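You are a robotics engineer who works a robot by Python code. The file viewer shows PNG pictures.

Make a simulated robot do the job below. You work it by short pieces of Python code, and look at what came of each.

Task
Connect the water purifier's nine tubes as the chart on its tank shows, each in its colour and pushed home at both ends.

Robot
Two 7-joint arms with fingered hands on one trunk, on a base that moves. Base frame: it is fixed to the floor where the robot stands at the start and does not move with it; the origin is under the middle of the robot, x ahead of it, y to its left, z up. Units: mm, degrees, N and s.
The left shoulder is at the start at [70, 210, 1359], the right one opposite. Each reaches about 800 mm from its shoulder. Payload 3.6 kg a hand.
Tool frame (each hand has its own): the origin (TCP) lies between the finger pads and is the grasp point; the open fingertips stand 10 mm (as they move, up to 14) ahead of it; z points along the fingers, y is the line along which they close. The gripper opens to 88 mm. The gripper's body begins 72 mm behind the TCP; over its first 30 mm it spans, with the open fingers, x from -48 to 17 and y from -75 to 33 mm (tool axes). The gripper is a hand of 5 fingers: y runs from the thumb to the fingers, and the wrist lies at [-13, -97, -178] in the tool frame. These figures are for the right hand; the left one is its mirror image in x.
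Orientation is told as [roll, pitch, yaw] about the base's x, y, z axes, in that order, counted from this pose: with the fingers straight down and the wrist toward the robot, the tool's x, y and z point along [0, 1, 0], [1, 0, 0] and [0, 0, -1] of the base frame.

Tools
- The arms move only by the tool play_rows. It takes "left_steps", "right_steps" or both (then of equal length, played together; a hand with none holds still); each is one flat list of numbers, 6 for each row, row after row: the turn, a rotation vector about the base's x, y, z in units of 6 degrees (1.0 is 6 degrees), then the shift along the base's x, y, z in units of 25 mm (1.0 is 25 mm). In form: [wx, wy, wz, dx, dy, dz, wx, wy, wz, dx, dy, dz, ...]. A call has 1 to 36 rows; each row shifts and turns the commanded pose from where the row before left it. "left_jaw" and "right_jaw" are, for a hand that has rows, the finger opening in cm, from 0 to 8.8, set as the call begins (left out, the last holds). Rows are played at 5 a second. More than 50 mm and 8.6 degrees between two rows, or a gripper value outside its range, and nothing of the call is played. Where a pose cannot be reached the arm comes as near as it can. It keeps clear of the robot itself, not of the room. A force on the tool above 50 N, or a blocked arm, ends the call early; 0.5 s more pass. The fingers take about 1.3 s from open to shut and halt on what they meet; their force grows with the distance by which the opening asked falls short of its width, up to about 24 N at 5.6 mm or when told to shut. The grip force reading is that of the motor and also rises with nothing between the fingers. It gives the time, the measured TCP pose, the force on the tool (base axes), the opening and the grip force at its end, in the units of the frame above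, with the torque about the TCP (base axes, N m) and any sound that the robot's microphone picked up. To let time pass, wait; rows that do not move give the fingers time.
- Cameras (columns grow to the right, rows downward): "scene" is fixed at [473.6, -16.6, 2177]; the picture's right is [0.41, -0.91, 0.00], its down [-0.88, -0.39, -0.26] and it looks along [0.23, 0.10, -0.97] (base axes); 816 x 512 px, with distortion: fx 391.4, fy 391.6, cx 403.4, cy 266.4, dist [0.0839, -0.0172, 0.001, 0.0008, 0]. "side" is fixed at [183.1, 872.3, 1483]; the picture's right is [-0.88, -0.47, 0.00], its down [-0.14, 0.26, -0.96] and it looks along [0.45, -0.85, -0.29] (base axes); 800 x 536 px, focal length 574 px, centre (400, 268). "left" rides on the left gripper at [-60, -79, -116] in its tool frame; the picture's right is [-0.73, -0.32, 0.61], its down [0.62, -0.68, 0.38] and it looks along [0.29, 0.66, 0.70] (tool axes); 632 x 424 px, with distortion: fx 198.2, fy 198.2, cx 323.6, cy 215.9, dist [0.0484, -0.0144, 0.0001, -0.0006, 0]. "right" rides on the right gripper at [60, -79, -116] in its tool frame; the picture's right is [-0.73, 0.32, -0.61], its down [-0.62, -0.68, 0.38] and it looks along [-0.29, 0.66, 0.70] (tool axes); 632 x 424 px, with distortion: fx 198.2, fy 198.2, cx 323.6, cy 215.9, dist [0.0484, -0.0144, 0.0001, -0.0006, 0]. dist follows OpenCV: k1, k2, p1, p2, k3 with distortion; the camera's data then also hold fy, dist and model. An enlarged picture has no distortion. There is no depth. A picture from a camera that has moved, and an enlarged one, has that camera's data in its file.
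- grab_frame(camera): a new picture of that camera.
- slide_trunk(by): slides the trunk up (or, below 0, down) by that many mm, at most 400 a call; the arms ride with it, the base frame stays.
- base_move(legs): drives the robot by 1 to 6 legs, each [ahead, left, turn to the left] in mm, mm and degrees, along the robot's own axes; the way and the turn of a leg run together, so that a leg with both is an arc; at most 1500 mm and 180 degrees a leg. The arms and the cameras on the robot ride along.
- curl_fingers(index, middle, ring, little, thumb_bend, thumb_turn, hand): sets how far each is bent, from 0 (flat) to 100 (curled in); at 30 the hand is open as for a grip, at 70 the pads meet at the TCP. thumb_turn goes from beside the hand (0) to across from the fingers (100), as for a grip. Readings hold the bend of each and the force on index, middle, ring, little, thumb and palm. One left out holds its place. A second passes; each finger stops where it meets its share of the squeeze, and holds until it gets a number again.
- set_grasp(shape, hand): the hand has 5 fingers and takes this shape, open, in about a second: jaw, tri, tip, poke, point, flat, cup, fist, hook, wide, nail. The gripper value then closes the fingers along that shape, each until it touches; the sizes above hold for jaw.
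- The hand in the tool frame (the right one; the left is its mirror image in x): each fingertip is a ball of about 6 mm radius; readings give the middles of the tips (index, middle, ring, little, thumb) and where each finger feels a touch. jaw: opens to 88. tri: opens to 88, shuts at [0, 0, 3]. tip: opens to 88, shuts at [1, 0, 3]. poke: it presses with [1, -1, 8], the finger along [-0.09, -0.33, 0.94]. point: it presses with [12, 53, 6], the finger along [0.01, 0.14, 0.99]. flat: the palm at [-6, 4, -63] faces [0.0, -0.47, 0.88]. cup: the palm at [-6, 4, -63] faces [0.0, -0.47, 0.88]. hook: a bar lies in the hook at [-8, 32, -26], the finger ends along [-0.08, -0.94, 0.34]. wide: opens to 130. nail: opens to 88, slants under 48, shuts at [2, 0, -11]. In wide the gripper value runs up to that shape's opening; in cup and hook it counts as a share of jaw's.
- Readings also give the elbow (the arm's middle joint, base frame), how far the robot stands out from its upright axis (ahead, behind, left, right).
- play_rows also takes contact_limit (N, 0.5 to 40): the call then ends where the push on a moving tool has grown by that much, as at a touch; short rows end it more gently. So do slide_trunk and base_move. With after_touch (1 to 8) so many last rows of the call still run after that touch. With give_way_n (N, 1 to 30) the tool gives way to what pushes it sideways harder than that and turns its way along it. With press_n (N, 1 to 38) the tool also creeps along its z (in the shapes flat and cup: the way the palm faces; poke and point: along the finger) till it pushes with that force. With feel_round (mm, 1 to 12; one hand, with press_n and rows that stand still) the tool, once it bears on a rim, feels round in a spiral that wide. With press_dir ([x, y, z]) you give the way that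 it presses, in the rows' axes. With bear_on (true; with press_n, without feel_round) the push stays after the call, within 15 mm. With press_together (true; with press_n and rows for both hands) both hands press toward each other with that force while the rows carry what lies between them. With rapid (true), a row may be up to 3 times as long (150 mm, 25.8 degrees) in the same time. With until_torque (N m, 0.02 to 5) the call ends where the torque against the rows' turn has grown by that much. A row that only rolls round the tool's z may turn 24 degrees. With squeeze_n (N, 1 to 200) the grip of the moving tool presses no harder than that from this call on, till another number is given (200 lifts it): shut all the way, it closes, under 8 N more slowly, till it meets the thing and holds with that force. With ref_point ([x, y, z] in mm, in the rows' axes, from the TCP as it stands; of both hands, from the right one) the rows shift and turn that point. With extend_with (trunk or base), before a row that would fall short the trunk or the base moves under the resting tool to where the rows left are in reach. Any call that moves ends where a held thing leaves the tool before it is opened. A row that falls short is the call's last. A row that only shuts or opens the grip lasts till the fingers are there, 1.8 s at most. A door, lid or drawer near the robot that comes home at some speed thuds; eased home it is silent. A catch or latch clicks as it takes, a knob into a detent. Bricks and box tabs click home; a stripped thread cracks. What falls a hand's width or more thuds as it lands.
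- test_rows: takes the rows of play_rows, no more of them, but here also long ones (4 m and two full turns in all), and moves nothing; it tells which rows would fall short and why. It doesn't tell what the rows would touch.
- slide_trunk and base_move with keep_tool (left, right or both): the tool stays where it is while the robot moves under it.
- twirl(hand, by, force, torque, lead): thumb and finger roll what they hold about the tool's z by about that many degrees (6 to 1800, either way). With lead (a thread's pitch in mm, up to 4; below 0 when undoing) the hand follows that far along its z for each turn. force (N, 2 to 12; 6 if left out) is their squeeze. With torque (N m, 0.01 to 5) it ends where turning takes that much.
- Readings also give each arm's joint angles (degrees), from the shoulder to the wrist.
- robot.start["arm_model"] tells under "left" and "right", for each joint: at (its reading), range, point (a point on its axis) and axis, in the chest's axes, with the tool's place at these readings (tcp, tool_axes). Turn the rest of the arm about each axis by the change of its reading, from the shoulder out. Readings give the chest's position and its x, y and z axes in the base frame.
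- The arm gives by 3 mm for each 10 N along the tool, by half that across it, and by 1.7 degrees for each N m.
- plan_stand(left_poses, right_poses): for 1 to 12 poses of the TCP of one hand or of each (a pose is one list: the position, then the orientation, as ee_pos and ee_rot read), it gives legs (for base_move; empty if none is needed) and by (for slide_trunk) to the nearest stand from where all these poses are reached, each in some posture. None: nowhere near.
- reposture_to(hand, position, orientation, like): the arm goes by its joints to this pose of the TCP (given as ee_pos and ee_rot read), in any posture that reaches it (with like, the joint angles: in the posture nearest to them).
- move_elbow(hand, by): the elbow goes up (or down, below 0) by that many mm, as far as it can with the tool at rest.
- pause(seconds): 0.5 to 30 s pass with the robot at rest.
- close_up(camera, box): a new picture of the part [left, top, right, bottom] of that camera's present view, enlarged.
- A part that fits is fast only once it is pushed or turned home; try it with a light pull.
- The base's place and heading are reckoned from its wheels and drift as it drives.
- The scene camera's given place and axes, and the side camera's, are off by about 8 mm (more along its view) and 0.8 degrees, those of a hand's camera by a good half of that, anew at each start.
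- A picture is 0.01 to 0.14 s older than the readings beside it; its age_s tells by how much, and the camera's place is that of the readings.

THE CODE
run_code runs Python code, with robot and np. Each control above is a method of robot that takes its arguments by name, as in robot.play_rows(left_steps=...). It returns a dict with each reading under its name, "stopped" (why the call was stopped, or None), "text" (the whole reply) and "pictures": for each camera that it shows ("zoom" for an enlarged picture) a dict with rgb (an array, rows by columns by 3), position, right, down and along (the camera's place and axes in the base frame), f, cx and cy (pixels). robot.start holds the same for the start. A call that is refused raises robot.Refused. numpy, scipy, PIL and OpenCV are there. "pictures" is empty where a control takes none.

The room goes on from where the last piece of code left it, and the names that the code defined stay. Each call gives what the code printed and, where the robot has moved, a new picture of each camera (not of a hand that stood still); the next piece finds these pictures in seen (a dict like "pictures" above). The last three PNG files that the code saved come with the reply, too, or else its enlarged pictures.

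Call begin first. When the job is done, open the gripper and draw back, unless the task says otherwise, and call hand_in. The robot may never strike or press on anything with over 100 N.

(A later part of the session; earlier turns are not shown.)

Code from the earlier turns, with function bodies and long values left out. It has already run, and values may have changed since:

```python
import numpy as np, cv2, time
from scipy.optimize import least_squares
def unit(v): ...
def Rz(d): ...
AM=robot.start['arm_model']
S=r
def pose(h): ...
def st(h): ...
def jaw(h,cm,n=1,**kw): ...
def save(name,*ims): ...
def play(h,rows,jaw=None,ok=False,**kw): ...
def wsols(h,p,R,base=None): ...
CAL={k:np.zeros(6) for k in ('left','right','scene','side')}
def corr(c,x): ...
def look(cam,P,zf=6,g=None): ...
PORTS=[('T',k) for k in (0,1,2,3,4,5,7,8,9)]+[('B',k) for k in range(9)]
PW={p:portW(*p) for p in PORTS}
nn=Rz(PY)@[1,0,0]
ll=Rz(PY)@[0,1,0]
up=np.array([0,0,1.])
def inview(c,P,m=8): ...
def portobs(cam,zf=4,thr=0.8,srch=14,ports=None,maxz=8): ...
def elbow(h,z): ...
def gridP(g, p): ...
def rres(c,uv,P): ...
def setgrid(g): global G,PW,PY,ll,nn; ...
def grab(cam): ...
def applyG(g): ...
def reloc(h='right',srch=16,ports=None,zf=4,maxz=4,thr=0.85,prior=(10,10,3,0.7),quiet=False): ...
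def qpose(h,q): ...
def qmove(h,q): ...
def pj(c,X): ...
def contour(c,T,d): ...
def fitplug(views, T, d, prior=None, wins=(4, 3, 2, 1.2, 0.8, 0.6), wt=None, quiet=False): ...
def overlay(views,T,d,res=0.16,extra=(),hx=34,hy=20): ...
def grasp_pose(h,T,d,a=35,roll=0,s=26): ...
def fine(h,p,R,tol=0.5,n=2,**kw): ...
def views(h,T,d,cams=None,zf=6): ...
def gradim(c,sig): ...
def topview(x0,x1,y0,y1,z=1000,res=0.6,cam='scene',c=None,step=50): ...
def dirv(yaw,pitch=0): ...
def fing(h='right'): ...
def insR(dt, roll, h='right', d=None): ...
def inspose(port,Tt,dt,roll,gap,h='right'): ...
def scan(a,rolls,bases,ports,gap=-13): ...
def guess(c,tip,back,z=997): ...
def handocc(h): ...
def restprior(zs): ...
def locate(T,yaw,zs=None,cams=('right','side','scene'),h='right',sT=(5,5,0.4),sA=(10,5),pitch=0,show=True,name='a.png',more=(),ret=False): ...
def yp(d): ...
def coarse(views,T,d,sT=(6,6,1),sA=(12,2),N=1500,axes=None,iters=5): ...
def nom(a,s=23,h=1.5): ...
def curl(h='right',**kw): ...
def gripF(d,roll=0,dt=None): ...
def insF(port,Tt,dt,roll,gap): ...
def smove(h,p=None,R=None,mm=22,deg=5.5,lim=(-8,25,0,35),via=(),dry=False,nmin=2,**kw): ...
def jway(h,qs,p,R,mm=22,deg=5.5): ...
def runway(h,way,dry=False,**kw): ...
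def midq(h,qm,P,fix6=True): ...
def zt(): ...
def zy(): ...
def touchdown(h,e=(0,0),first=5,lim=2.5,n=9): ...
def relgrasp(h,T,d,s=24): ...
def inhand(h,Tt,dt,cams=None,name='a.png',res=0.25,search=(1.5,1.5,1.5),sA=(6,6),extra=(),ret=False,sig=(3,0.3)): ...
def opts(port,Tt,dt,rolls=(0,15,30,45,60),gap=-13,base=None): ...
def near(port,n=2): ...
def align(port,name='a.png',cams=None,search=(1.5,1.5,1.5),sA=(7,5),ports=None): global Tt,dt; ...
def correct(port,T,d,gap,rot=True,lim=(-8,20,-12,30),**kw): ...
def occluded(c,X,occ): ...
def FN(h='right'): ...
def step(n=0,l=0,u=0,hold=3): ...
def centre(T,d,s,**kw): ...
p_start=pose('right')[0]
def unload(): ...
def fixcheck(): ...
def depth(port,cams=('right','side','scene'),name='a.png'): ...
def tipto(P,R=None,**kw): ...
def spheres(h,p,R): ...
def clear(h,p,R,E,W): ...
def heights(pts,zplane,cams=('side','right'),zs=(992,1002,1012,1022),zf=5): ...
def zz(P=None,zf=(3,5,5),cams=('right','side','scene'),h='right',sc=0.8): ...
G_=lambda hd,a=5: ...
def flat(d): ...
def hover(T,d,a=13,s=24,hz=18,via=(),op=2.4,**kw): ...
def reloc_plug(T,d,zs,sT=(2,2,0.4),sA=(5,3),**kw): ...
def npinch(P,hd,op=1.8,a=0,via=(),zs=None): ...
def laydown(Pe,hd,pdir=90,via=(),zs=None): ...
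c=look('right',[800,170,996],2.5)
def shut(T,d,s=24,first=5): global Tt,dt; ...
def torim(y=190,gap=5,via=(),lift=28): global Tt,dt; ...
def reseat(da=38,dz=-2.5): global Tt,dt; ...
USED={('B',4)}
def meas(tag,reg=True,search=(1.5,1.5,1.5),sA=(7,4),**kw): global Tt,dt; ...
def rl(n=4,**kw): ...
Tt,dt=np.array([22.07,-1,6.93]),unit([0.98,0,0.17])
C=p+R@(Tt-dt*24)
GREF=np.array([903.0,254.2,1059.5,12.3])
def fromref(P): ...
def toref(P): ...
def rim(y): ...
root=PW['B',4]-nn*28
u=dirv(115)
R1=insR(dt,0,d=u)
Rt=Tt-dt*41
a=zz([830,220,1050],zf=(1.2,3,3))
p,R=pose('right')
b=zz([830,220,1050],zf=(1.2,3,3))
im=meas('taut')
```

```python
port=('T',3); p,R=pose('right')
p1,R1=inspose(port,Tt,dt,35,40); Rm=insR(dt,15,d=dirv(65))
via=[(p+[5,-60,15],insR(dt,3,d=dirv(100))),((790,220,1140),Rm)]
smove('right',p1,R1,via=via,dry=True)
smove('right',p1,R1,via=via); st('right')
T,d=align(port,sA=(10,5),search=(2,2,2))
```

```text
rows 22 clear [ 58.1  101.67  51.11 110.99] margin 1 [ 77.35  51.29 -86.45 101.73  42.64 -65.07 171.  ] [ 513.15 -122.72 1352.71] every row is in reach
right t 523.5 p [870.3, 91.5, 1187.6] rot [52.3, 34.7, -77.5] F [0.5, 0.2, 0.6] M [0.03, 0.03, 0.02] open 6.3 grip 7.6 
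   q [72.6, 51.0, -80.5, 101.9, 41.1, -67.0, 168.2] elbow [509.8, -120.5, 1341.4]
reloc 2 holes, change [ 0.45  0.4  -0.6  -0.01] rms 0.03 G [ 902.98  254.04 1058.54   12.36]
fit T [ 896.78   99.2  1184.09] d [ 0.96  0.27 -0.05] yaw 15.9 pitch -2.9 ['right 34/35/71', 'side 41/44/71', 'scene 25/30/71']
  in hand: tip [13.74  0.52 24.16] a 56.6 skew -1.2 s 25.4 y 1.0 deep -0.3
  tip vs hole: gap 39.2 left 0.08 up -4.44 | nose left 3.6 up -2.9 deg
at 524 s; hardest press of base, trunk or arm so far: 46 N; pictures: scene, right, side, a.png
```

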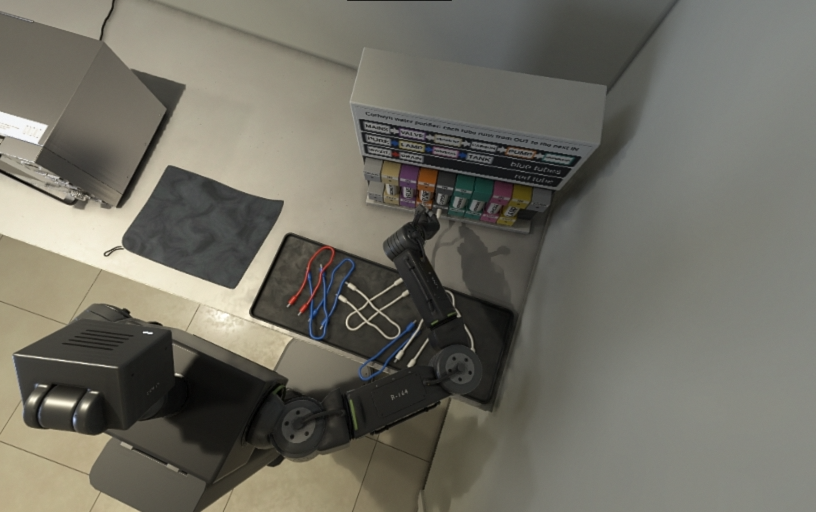

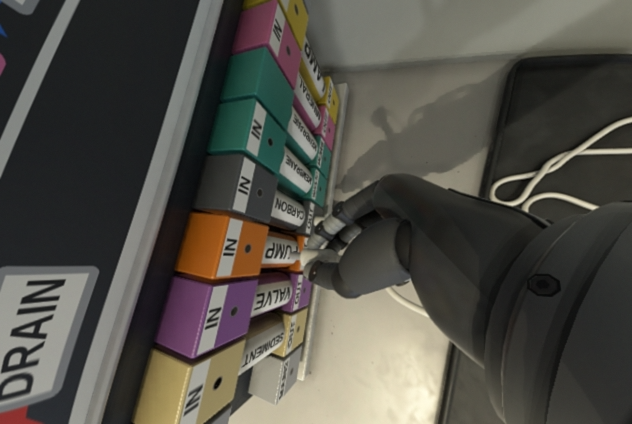

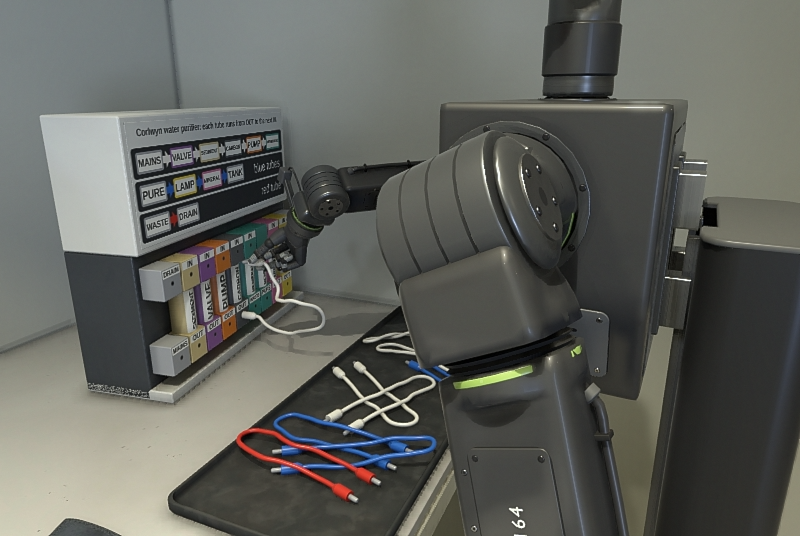

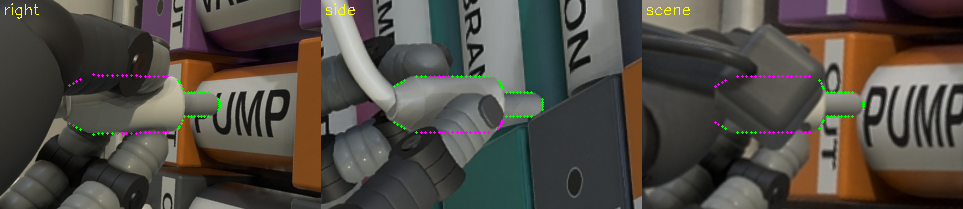

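```python
correct(port,T,d,4); st('right'); T,d=align(port)
```

```text
right t 525.0 p [904.5, 100.3, 1192.3] rot [56.0, 34.8, -79.0] F [-0.6, 0.2, -0.3] M [0.02, 0.01, 0.01] open 6.3 grip 8.1 
   q [72.4, 45.1, -79.3, 94.3, 37.5, -66.5, 170.6] elbow [532.6, -99.5, 1332.9]
reloc: too few holes 1
fit T [ 931.64  105.99 1189.95] d [ 0.97  0.22 -0.  ] yaw 12.7 pitch -0.1 ['right 24/28/71', 'side 41/43/69', 'scene 29/32/71']
  in hand: tip [13.71  1.01 24.2 ] a 57.1 skew -1.4 s 25.4 y 1.6 deep -0.1
  tip vs hole: gap 3.7 left -0.75 up 1.41 | nose left 0.4 up -0.1 deg
at 525 s; hardest press of base, trunk or arm so far: 46 N; pictures: scene, right, side, a.png
```

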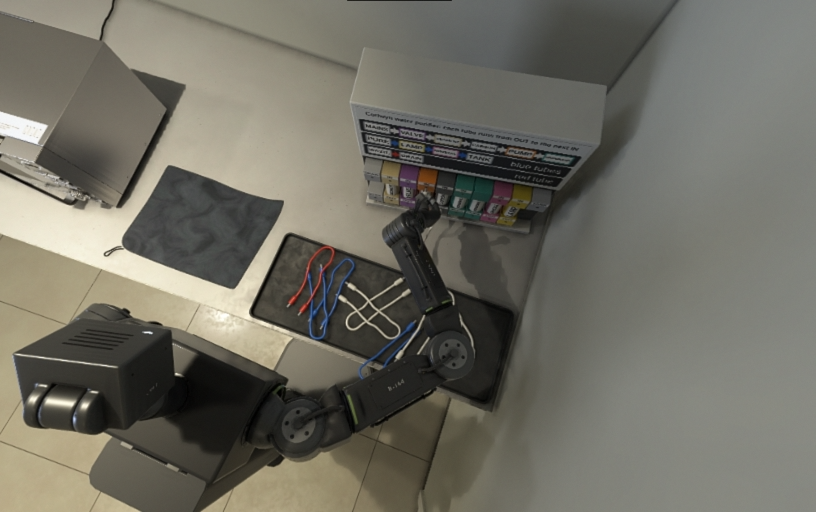

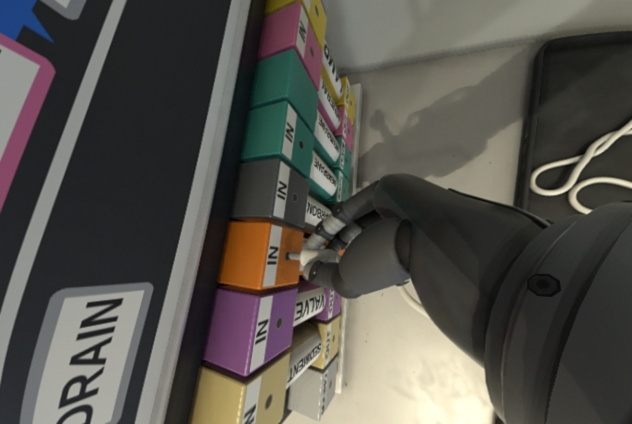

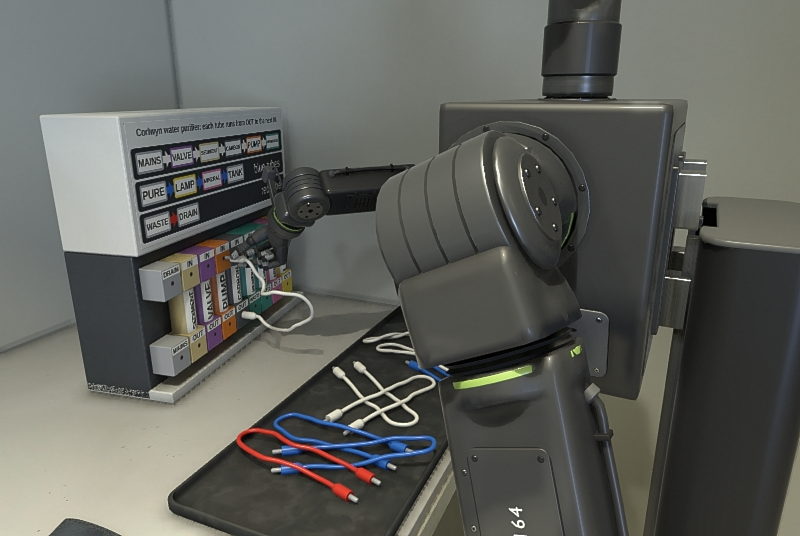

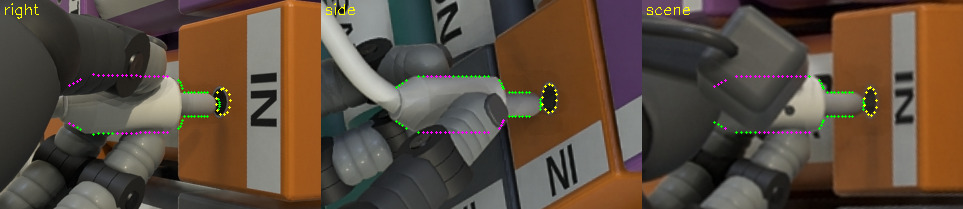

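```python
print(AM['right']['rg'].T)
def Fv(): F=np.array(S.get('right_mean force',S['right_wrist_force'])); return np.array([F@nn,F@ll,F[2]])
def push(gap,fmax=17,dmax=24,sq0=8,first=None):
    global p_start
    p_start=pose('right')[0]; cmd=0; l=u=0; sq=sq0; log=[]
    for k in range(30):
        f=-Fv()[0] if k else 0
        n=(gap+1.5 if first is None else first) if k==0 else (2.0 if f<8 else 1.5)
        kw={}
        if sq<20 and (cmd-gap>3.4): sq=20; kw=dict(jaw=0,squeeze_n=20)
        r=play('right',[[0,0,0,*((nn*n+ll*l+up*u)/25)]]+[[0]*6]*3,ok=True,**kw); cmd+=n
        F=Fv(); adv=(pose('right')[0]-p_start)@nn-gap; log.append('c%.1f a%.1f F%s'%(cmd-gap,adv,F.round(1)))
        l=float(np.clip(0.3*F[1],-1.2,1.2))*(abs(F[1])>0.8); u=float(np.clip(0.35*F[2],-1.2,1.2))*(abs(F[2])>0.8)
        if 'snap' in r['text'] or 'click' in r['text']: res='snap'; break
        if r.get('stopped'): res='stopped'; break
        if -F[0]>5 and adv<1.5: res='missed'; break
        if -F[0]>fmax: res='force'; break
        if cmd-gap>dmax: res='far'; break
    print('\n'.join(log)); print(res,S['right_finger forces'],S['right_opening']); return res
elbow('right',1305); T,d=align(port); correct(port,T,d,3); T,d=align(port); st('right')
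```

```text
[[ -66.  -23. -147.    2. -164.  -81. -172.]
 [ 170.  147.  147.  144.  164.   81.  172.]]
reloc: too few holes 1
fit T [ 932.25  106.29 1189.41] d [ 0.97  0.22 -0.01] yaw 12.8 pitch -0.4 ['right 23/24/71', 'side 42/43/69', 'scene 32/34/71']
  in hand: tip [13.39  1.2  24.96] a 57.5 skew -1.2 s 25.9 y 1.8 deep -0.6
  tip vs hole: gap 3.0 left -0.59 up 0.88 | nose left 0.4 up -0.4 deg
reloc: too few holes 1
fit T [ 931.34  108.39 1189.73] d [0.97 0.26 0.02] yaw 15.0 pitch 1.0 ['right 18/21/71', 'side 41/46/71', 'scene 22/28/71']
  in hand: tip [12.59 -0.43 24.53] a 58.2 skew -3.9 s 25.1 y 1.3 deep -0.8
  tip vs hole: gap 3.5 left 1.65 up 1.20 | nose left 2.6 up 1.0 deg
right t 526.6 p [904.8, 101.2, 1191.9] rot [56.7, 35.0, -79.1] F [0.0, 0.0, -0.4] M [-0.01, 0.0, 0.04] open 6.3 grip 7.7 
   q [65.0, 43.5, -69.3, 94.5, 33.6, -69.8, 166.9] elbow [524.6, -92.5, 1305.1]
at 527 s; hardest press of base, trunk or arm so far: 46 N; pictures: scene, side, a.png
```

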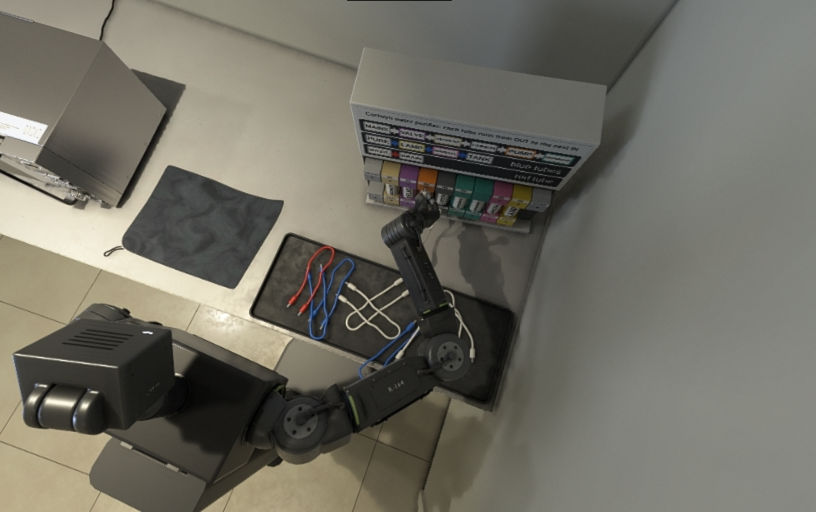

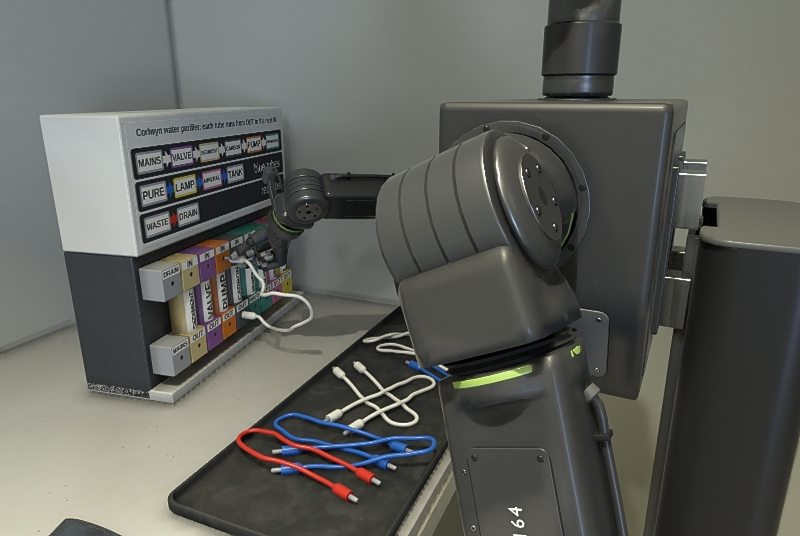

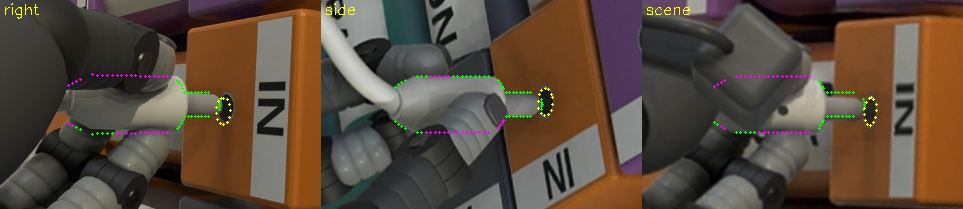

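```python
def reloc(h='right',srch=16,ports=None,zf=4,maxz=4,thr=0.75,prior=(10,10,3,0.7),quiet=False,nmin=2):
    o=portobs(h,zf=zf,srch=srch,ports=ports,maxz=maxz,thr=thr)
    if len(o)<nmin: print('reloc: too few holes',len(o)); return None
    cs=[corr(x['raw'],CAL[h]) for x in o]
    f=lambda x: np.concatenate([rres(c,b['uv'],gridP(np.r_[x,50,130],b['port']))/0.12 for c,b in zip(cs,o)]+[(x-G[:4])/np.array(prior)])
    s=least_squares(f,G[:4],loss='soft_l1',x_scale=[1,1,1,.1])
    if not quiet: print('reloc',[(x['port'][0]+str(x['port'][1]),round(x['s'],2)) for x in o],'change',s.x-G[:4],'rms %.2f'%(s.fun[:-4].std()*0.12))
    applyG(np.r_[s.x,50,130]); return s
def align(port,name='a.png',cams=None,search=(1.5,1.5,1.5),sA=(7,5),ports=None):
    global Tt,dt
    reloc(ports=ports or [q for q in near(port,3) if q not in USED][:5],srch=6,zf=4,maxz=3,prior=(1.5,1.5,1.5,0.05),thr=0.68,nmin=1)
    ring=[PW[port]+3.5*(ll*np.cos(t)+up*np.sin(t)) for t in np.arange(0,6.28,0.5)]
    Tt,dt=inhand('right',Tt,dt,cams=cams,search=search,sA=sA,extra=ring,name=name)
    p,R=pose('right'); T=p+R@Tt; d=R@dt; e=T-PW[port]
    print('  tip vs hole: gap %.1f left %.2f up %.2f | nose left %.1f up %.1f deg'%(-e@nn,e@ll,e[2],np.degrees(np.arcsin(d@ll)),np.degrees(np.arcsin(d[2]))))
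    return T,d
T,d=align(port)
o=portobs('right',zf=4,srch=6,ports=near(port,3),maxz=3,thr=0.3); print([(x['port'],round(x['s'],2),(x['P']-PW[x['port']]).round(1)) for x in o]); save('b.png',*[x['im'] for x in o])
```

```text
reloc [('T3', 0.8), ('T4', 0.8), ('T2', 0.97), ('T1', 0.98)] change [ 0.14  0.92  0.83 -0.01] rms 0.09
fit T [ 931.98  108.08 1190.07] d [0.98 0.22 0.  ] yaw 12.5 pitch 0.1 ['right 36/37/71', 'side 44/44/69', 'scene 34/37/71']
  in hand: tip [13.34 -0.28 24.72] a 57.5 skew -1.4 s 25.7 y 0.4 deep -0.5
  tip vs hole: gap 3.2 left 0.34 up 0.71 | nose left 0.2 up 0.1 deg
[(('T', 3), 0.79, array([ 0. , -0. ,  0.4])), (('T', 4), 0.69, array([-0. ,  0. , -0.2])), (('T', 2), 0.94, array([-0. ,  0.1, -0.2])), (('T', 1), 0.97, array([ 0. , -0. ,  0.1]))]
at 527 s; hardest press of base, trunk or arm so far: 46 N; pictures: a.png, b.png
```

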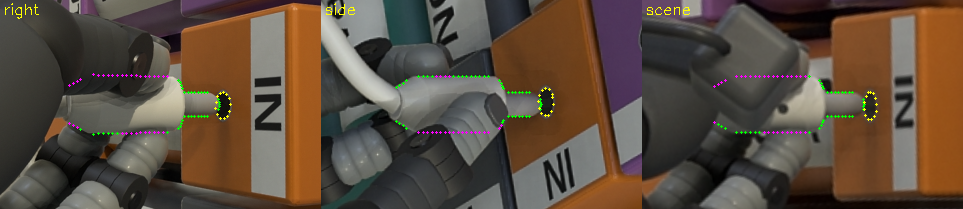

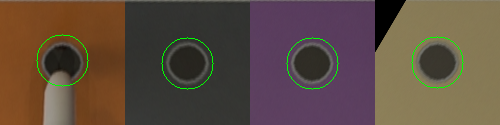

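```python
def trim(port,T):
    e=PW[port]-T; g=e@nn; play('right',[[0,0,0,*((e-nn*g)/25)]]); return g
g=trim(port,T); res=push(g); save('c.png',*zz(PW[port]-nn*15,zf=(3,6,6)))
```

```text
c1.5 a0.9 F[-0.1  0.3 -0.2]
c3.5 a3.8 F[-1.2  0.3 -0. ]
c5.5 a5.8 F[-1.6 -0.8  1.3]
c7.5 a7.2 F[-2.1  0.2 -0.2]
c9.5 a7.8 F[-1.9  0.1 -0.9]
c11.5 a9.4 F[-4.9  1.6 -0.3]
c13.5 a9.5 F[-6.6  1.4  0.1]
c15.5 a11.1 F[-7.6  0.9  0.4]
c17.5 a12.5 F[-11.4   2.1   1.9]
c19.0 a13.8 F[-11.4   2.1   1.6]
c20.5 a14.6 F[-12.9   2.1   0.4]
c22.0 a14.7 F[-14.9   1.8  -0.1]
c23.5 a14.8 F[-16.5   1.5  -0.8]
c25.0 a14.8 F[-18.6   1.5  -1.2]
force [14.5, 22.4, 0.1, 0.0, 0.0, 0.1] 0.0
at 541 s; hardest press of base, trunk or arm so far: 46 N; pictures: scene, right, side, c.png
```

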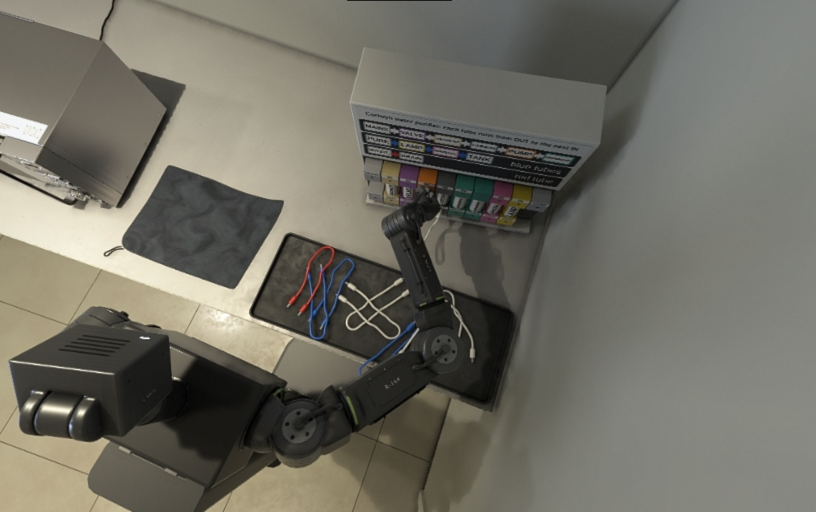

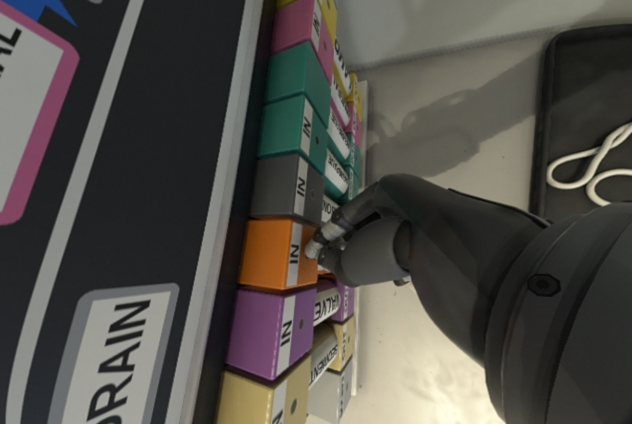

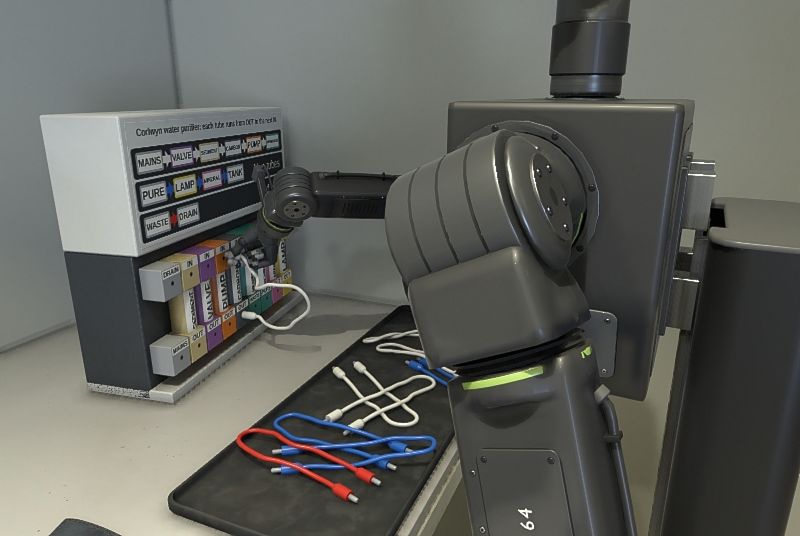

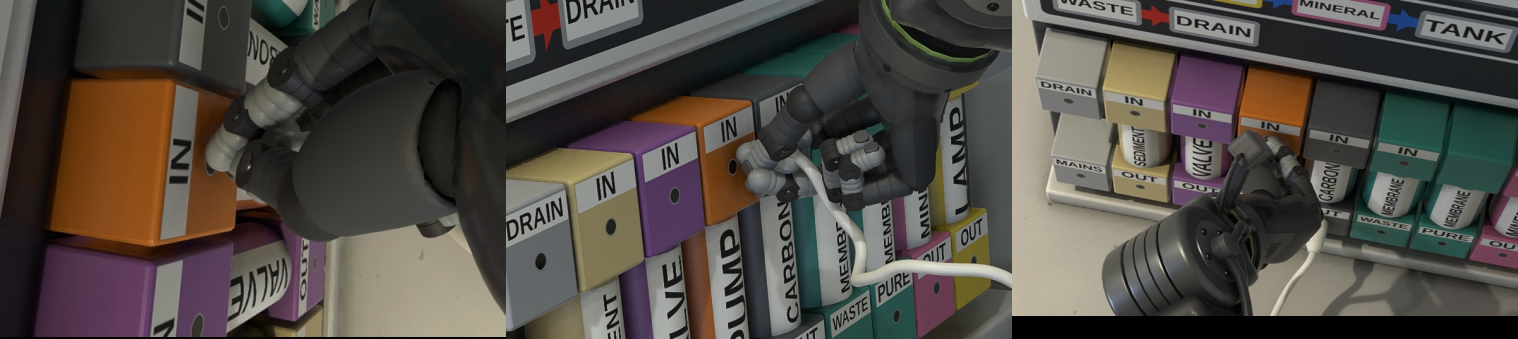

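```python
unload(); step(-10,hold=2); fing()
save('c.png',*zz(pose('right')[0],zf=(4,6,6),sc=1.0))
```

```text
adv 16.8 F(n,l,u) [-8.   0.7  0.2] [13.0, 17.9, 0.0, 0.0, 0.1, 0.0] M [-0.03, 0.13, -0.13]
adv 16.2 F(n,l,u) [-4.6 -0.1 -0.9] [13.0, 16.9, 0.0, 0.0, 0.0, 0.0] M [0.02, 0.08, -0.06]
adv 13.3 F(n,l,u) [-2.7  0.1 -0.9] [12.9, 15.4, 0.1, 0.1, 0.0, 0.1] M [0.01, 0.06, 0.01]
adv 14.2 F(n,l,u) [-1.7 -0.1 -0.5] [12.6, 14.7, 0.0, 0.1, 0.1, 0.0] M [0.02, 0.03, -0.06]
adv 4.0 F(n,l,u) [-0.4  0.3 -0.1] [12.9, 13.5, 0.1, 0.0, 0.1, 0.1] M [-0.05, -0.07, 0.01]
  tips [[6.8, 1.1, 2.2], [-10.2, 1.9, 0.9], [-1.1, 2.9, -0.8]] touch [[5.1, 8.2, -9.1], [-6.5, 13.3, -7.3]] f [12.9, 13.5, 0.1, 0.0, 0.1, 0.1] open 0.0 grip 20.2 t 545.2
at 545 s; hardest press of base, trunk or arm so far: 46 N; pictures: scene, right, side, c.png
```

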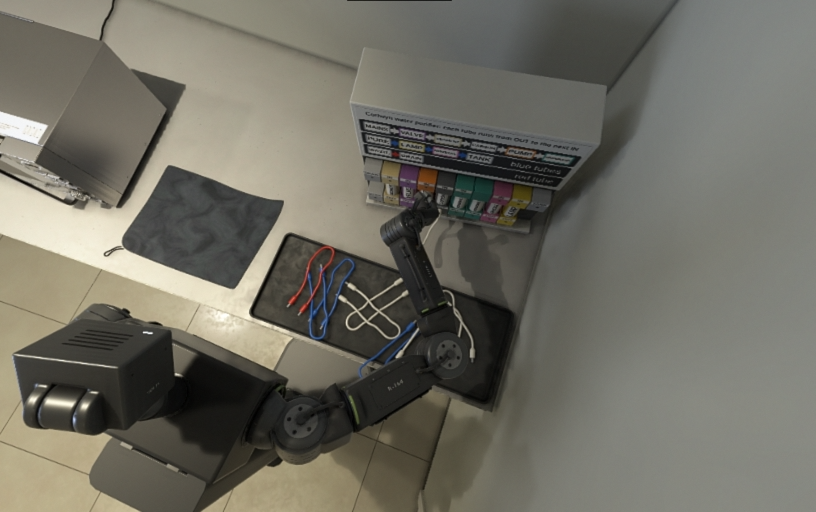

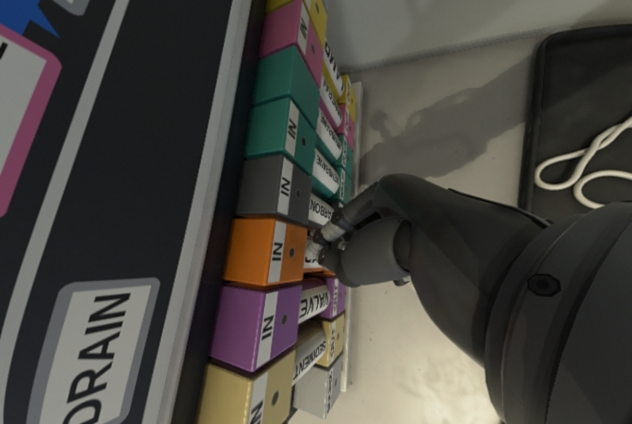

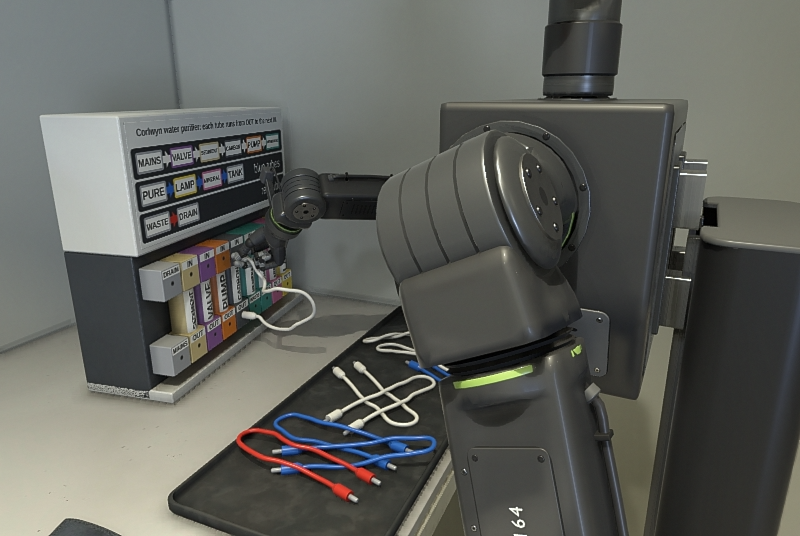

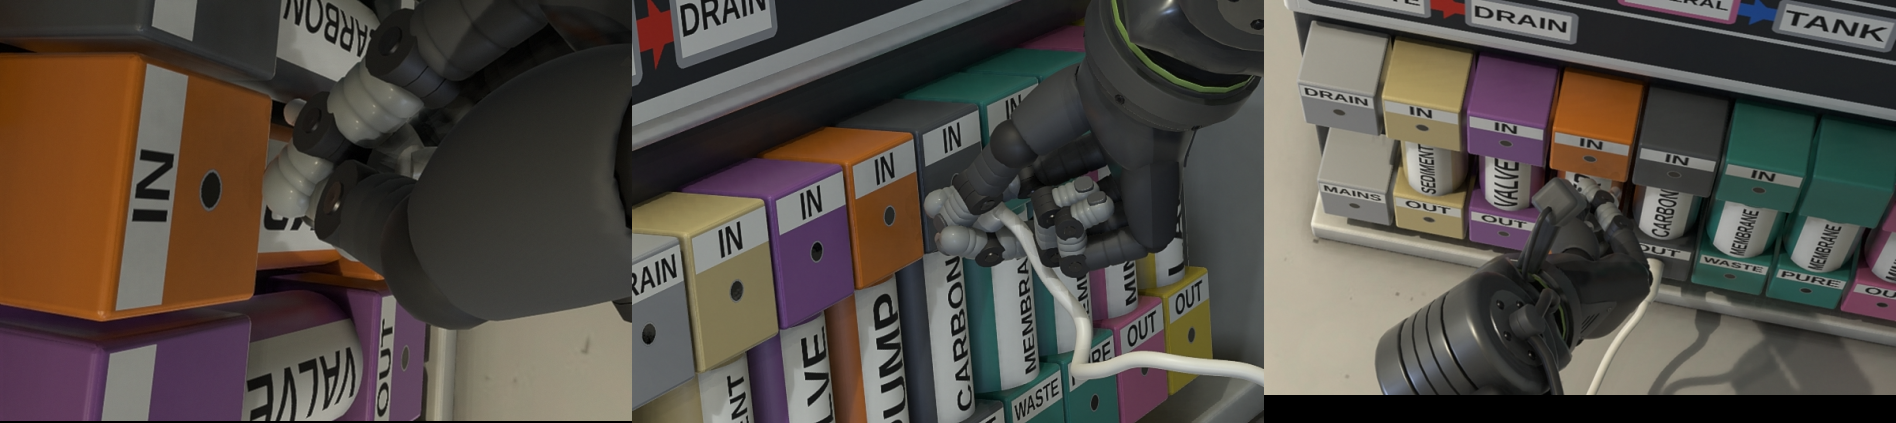

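```python
p,R=pose('right'); jaw('right',0,1,squeeze_n=8)
R1=G_(105,15); 
smove('right',[795,185,1008],R1,via=[(p-nn*50,R),((800,170,1100),G_(80,30))],lim=(-8,25,-5,35)); fing()
a=zz(zf=(2.5,5,5))
jaw('right',3.0,4); b=zz(zf=(2.5,5,5)); smove('right',pose('right')[0]+[0,0,70],mm=15); c=zz([800,190,1000],zf=(1.5,4,4))
save('a.png',*a); save('b.png',*b); save('c.png',*c)
```

```text
>> stopped in row 26 (right hand): the held thing left the tool; the commanded pose is now the measured one
Traceback (most recent call last):
  File "code128", line 3, in <module>
    smove('right',[795,185,1008],R1,via=[(p-nn*50,R),((800,170,1100),G_(80,30))],lim=(-8,25,-5,35)); fing()
    ~~~~~^^^^^^^^^^^^^^^^^^^^^^^^^^^^^^^^^^^^^^^^^^^^^^^^^^^^^^^^^^^^^^^^^^^^^^^^^^^^^^^^^^^^^^^^^^
  File "code66", line 18, in smove
    r=play(h,rows,**kw); guard(h); p1,R1=pose(h); e=np.linalg.norm(p1-p); ea=ang(R1,R)
  File "code9", line 17, in play
    r=upd(robot.play_rows(**a,**kw),ok)
  File "code9", line 11, in upd
    if (r.get('stopped') and not ok) or bad: raise Halt(str(r.get('stopped')))
                                             ^^^^^^^^^^^^^^^^^^^^^^^^^^^^^^^^^
Halt: stopped in row 26 (right hand): the held thing left the tool; the commanded pose is now the measured one
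at 552 s; hardest press of base, trunk or arm so far: 46 N; pictures: scene, right, side
```

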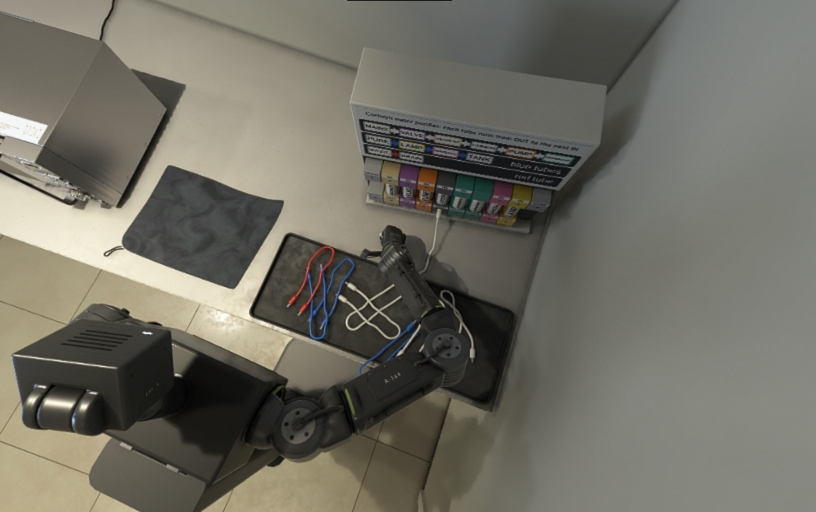

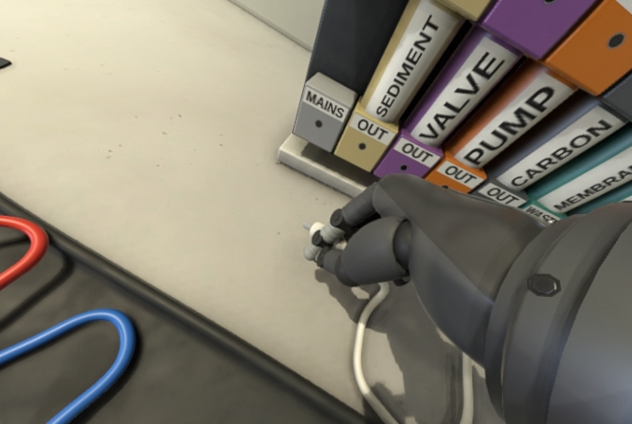

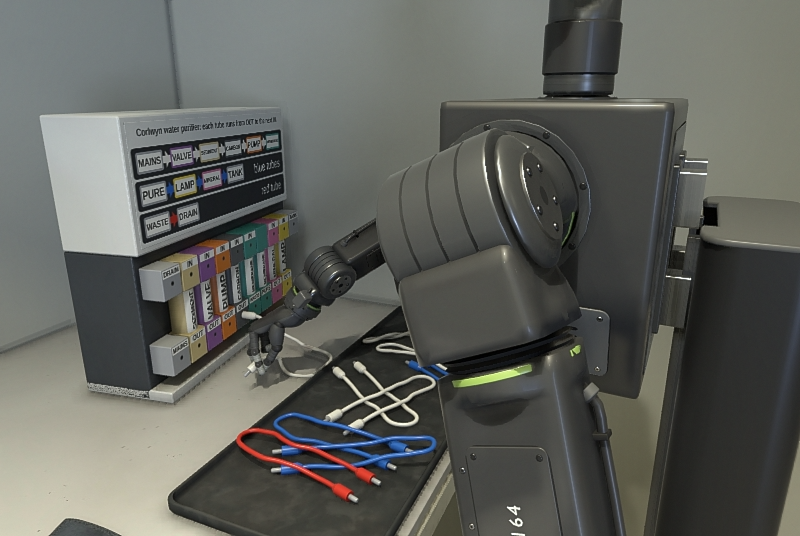

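```python
st('right'); a=zz(zf=(2.5,5,5))
jaw('right',3.0,3); smove('right',pose('right')[0]+[-10,0,70],mm=15); c=zz([820,190,1000],zf=(1.5,4,4))
save('a.png',*a); save('b.png',*c); rl()
save('c.png',topview(750,920,100,270,z=996,res=0.3,c=look('right',[830,190,996],2.2),step=20),topview(750,920,100,270,z=996,res=0.3,c=look('side',[830,190,996],5),step=20))
```

```text
right t 551.6 p [793.7, 181.5, 1029.6] rot [18.7, -0.6, 8.9] F [-0.1, 0.8, 0.4] M [0.01, -0.03, 0.05] open 0.0 grip 8.0 
   q [72.9, 44.5, -104.3, 93.5, 44.5, -29.3, 73.0] elbow [527.9, -91.5, 1325.2]
reloc [('T0', 0.98), ('T1', 0.98), ('T2', 0.95), ('T3', 0.98)] change [ 0.09 -0.38  0.98 -0.  ] rms 0.02
at 558 s; hardest press of base, trunk or arm so far: 46 N; pictures: scene, right, side, a.png, b.png, c.png
```

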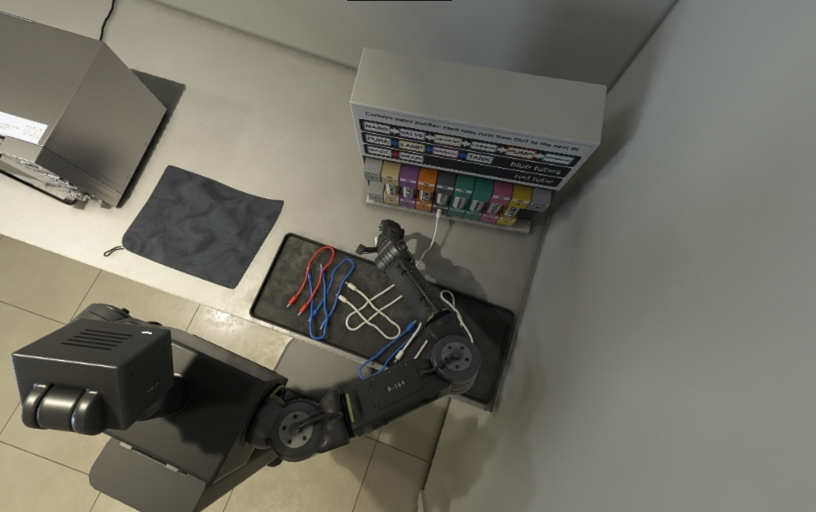

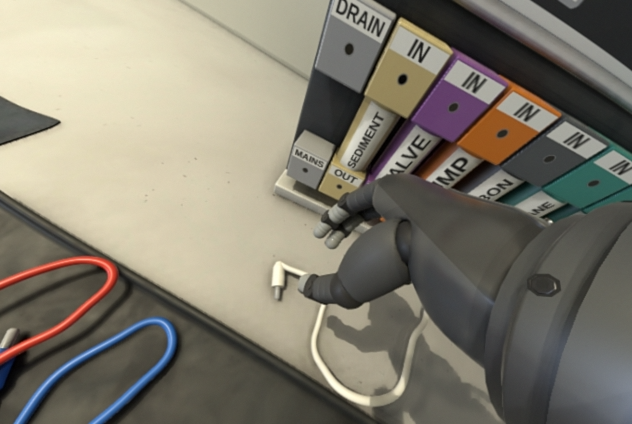

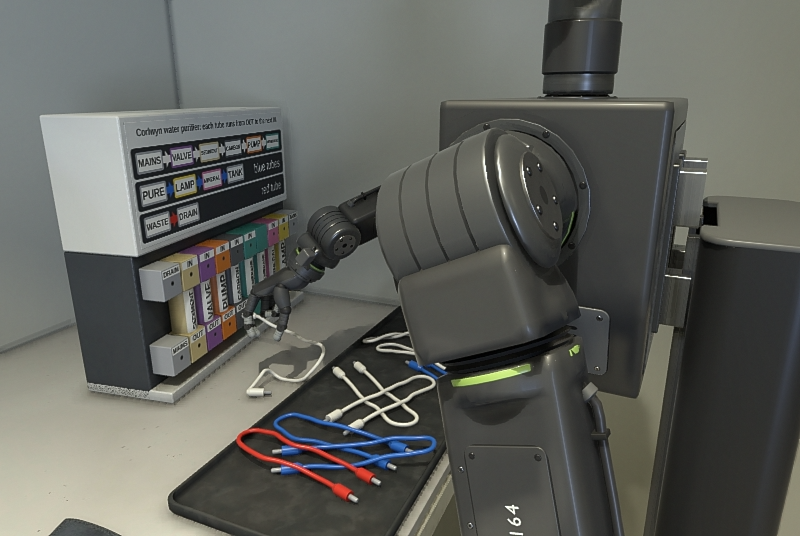

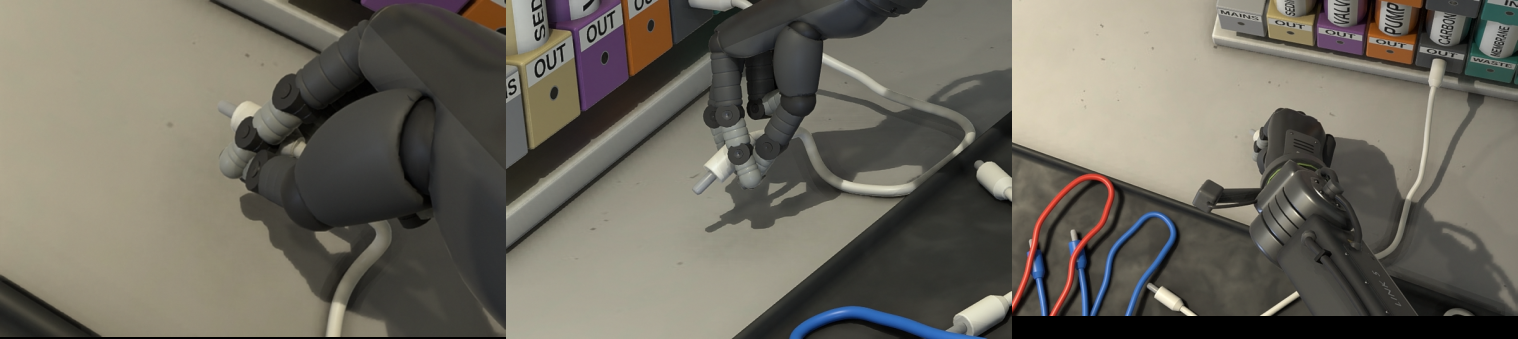

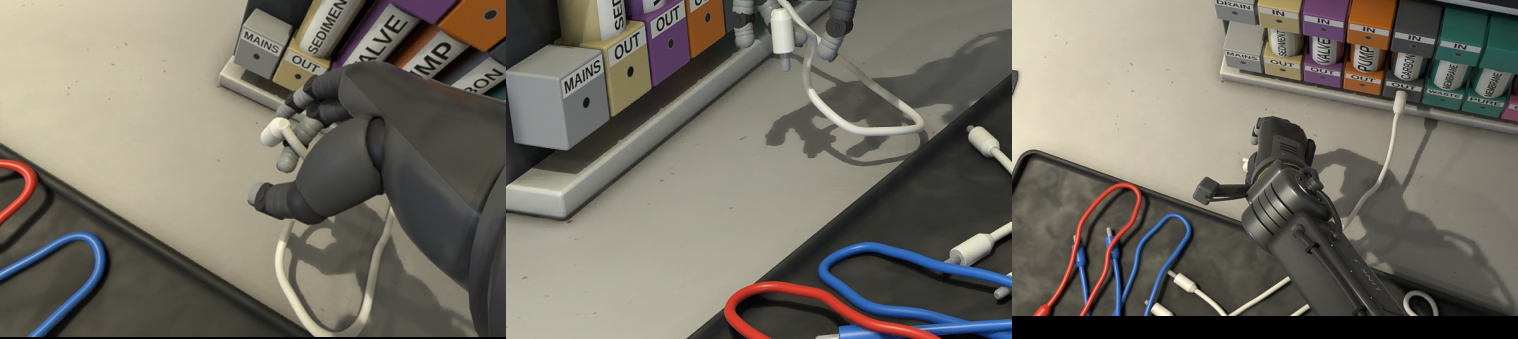

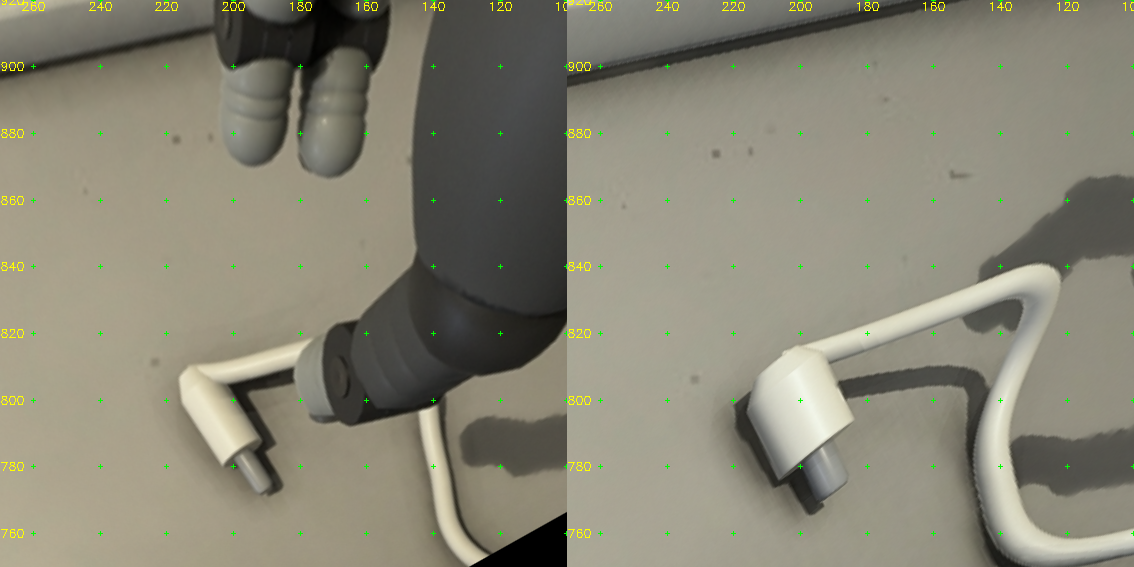

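```python
T,d=locate([773,191,996],210,None,sT=(3,3,1.5),sA=(10,8))
p,R=pose('right')
for hd in (150,180,210):
    R1=G_(hd,12); Q,E,mg,W=wsols('right',T-d*24+[0,0,5],R1)
    print(hd,[(Q[k][mg[k].argmax()].round().astype(int).tolist(),E[k][mg[k].argmax()].round().astype(int).tolist(),round(mg[k].max())) for k in ((Q[:,5]<0)&(E[:,2]>1230),(Q[:,5]>0)&(E[:,2]>1230)) if k.any()])
hover(T,d,dry=True)
```

```text
fit T [772.63 190.   996.27] d [-0.83 -0.55 -0.08] yaw -146.8 pitch -4.5 ['right 70/72/77', 'side 57/64/77', 'scene 9/17/77']
150 [([70, 31, -100, 66, 120, -39, -44], [561, -40, 1303], 42), ([73, 31, -105, 66, -55, 37, 134], [565, -38, 1312], 38)]
180 [([74, 16, -114, 38, 147, -64, -85], [591, 38, 1309], 17), ([78, 14, -126, 38, -20, 63, 91], [596, 45, 1320], 18)]
210 []
rows 24 clear [ 19.06  96.94 -19.52 122.69] margin 1 [  80.8     5.56 -136.89   31.03  163.    -80.   -112.71] [ 602.7    85.73 1330.97] right hand would fall short: row 20, 21, 22, 24 (row 20: joint 5, 6 at its end (1 is at the shoulder); short by 3.0 mm and 5.0 degrees; no clear posture reaches the last pose from here; it does with the base 100.0 mm ahead and 0.0 to the left; it does with the tool turned by [16.0, -25.0, -1.0] degrees about the base axes; with extend_with the robot looks for a place from which the rows are in reach)
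at 558 s; hardest press of base, trunk or arm so far: 46 N; pictures: scene, side, a.png
```

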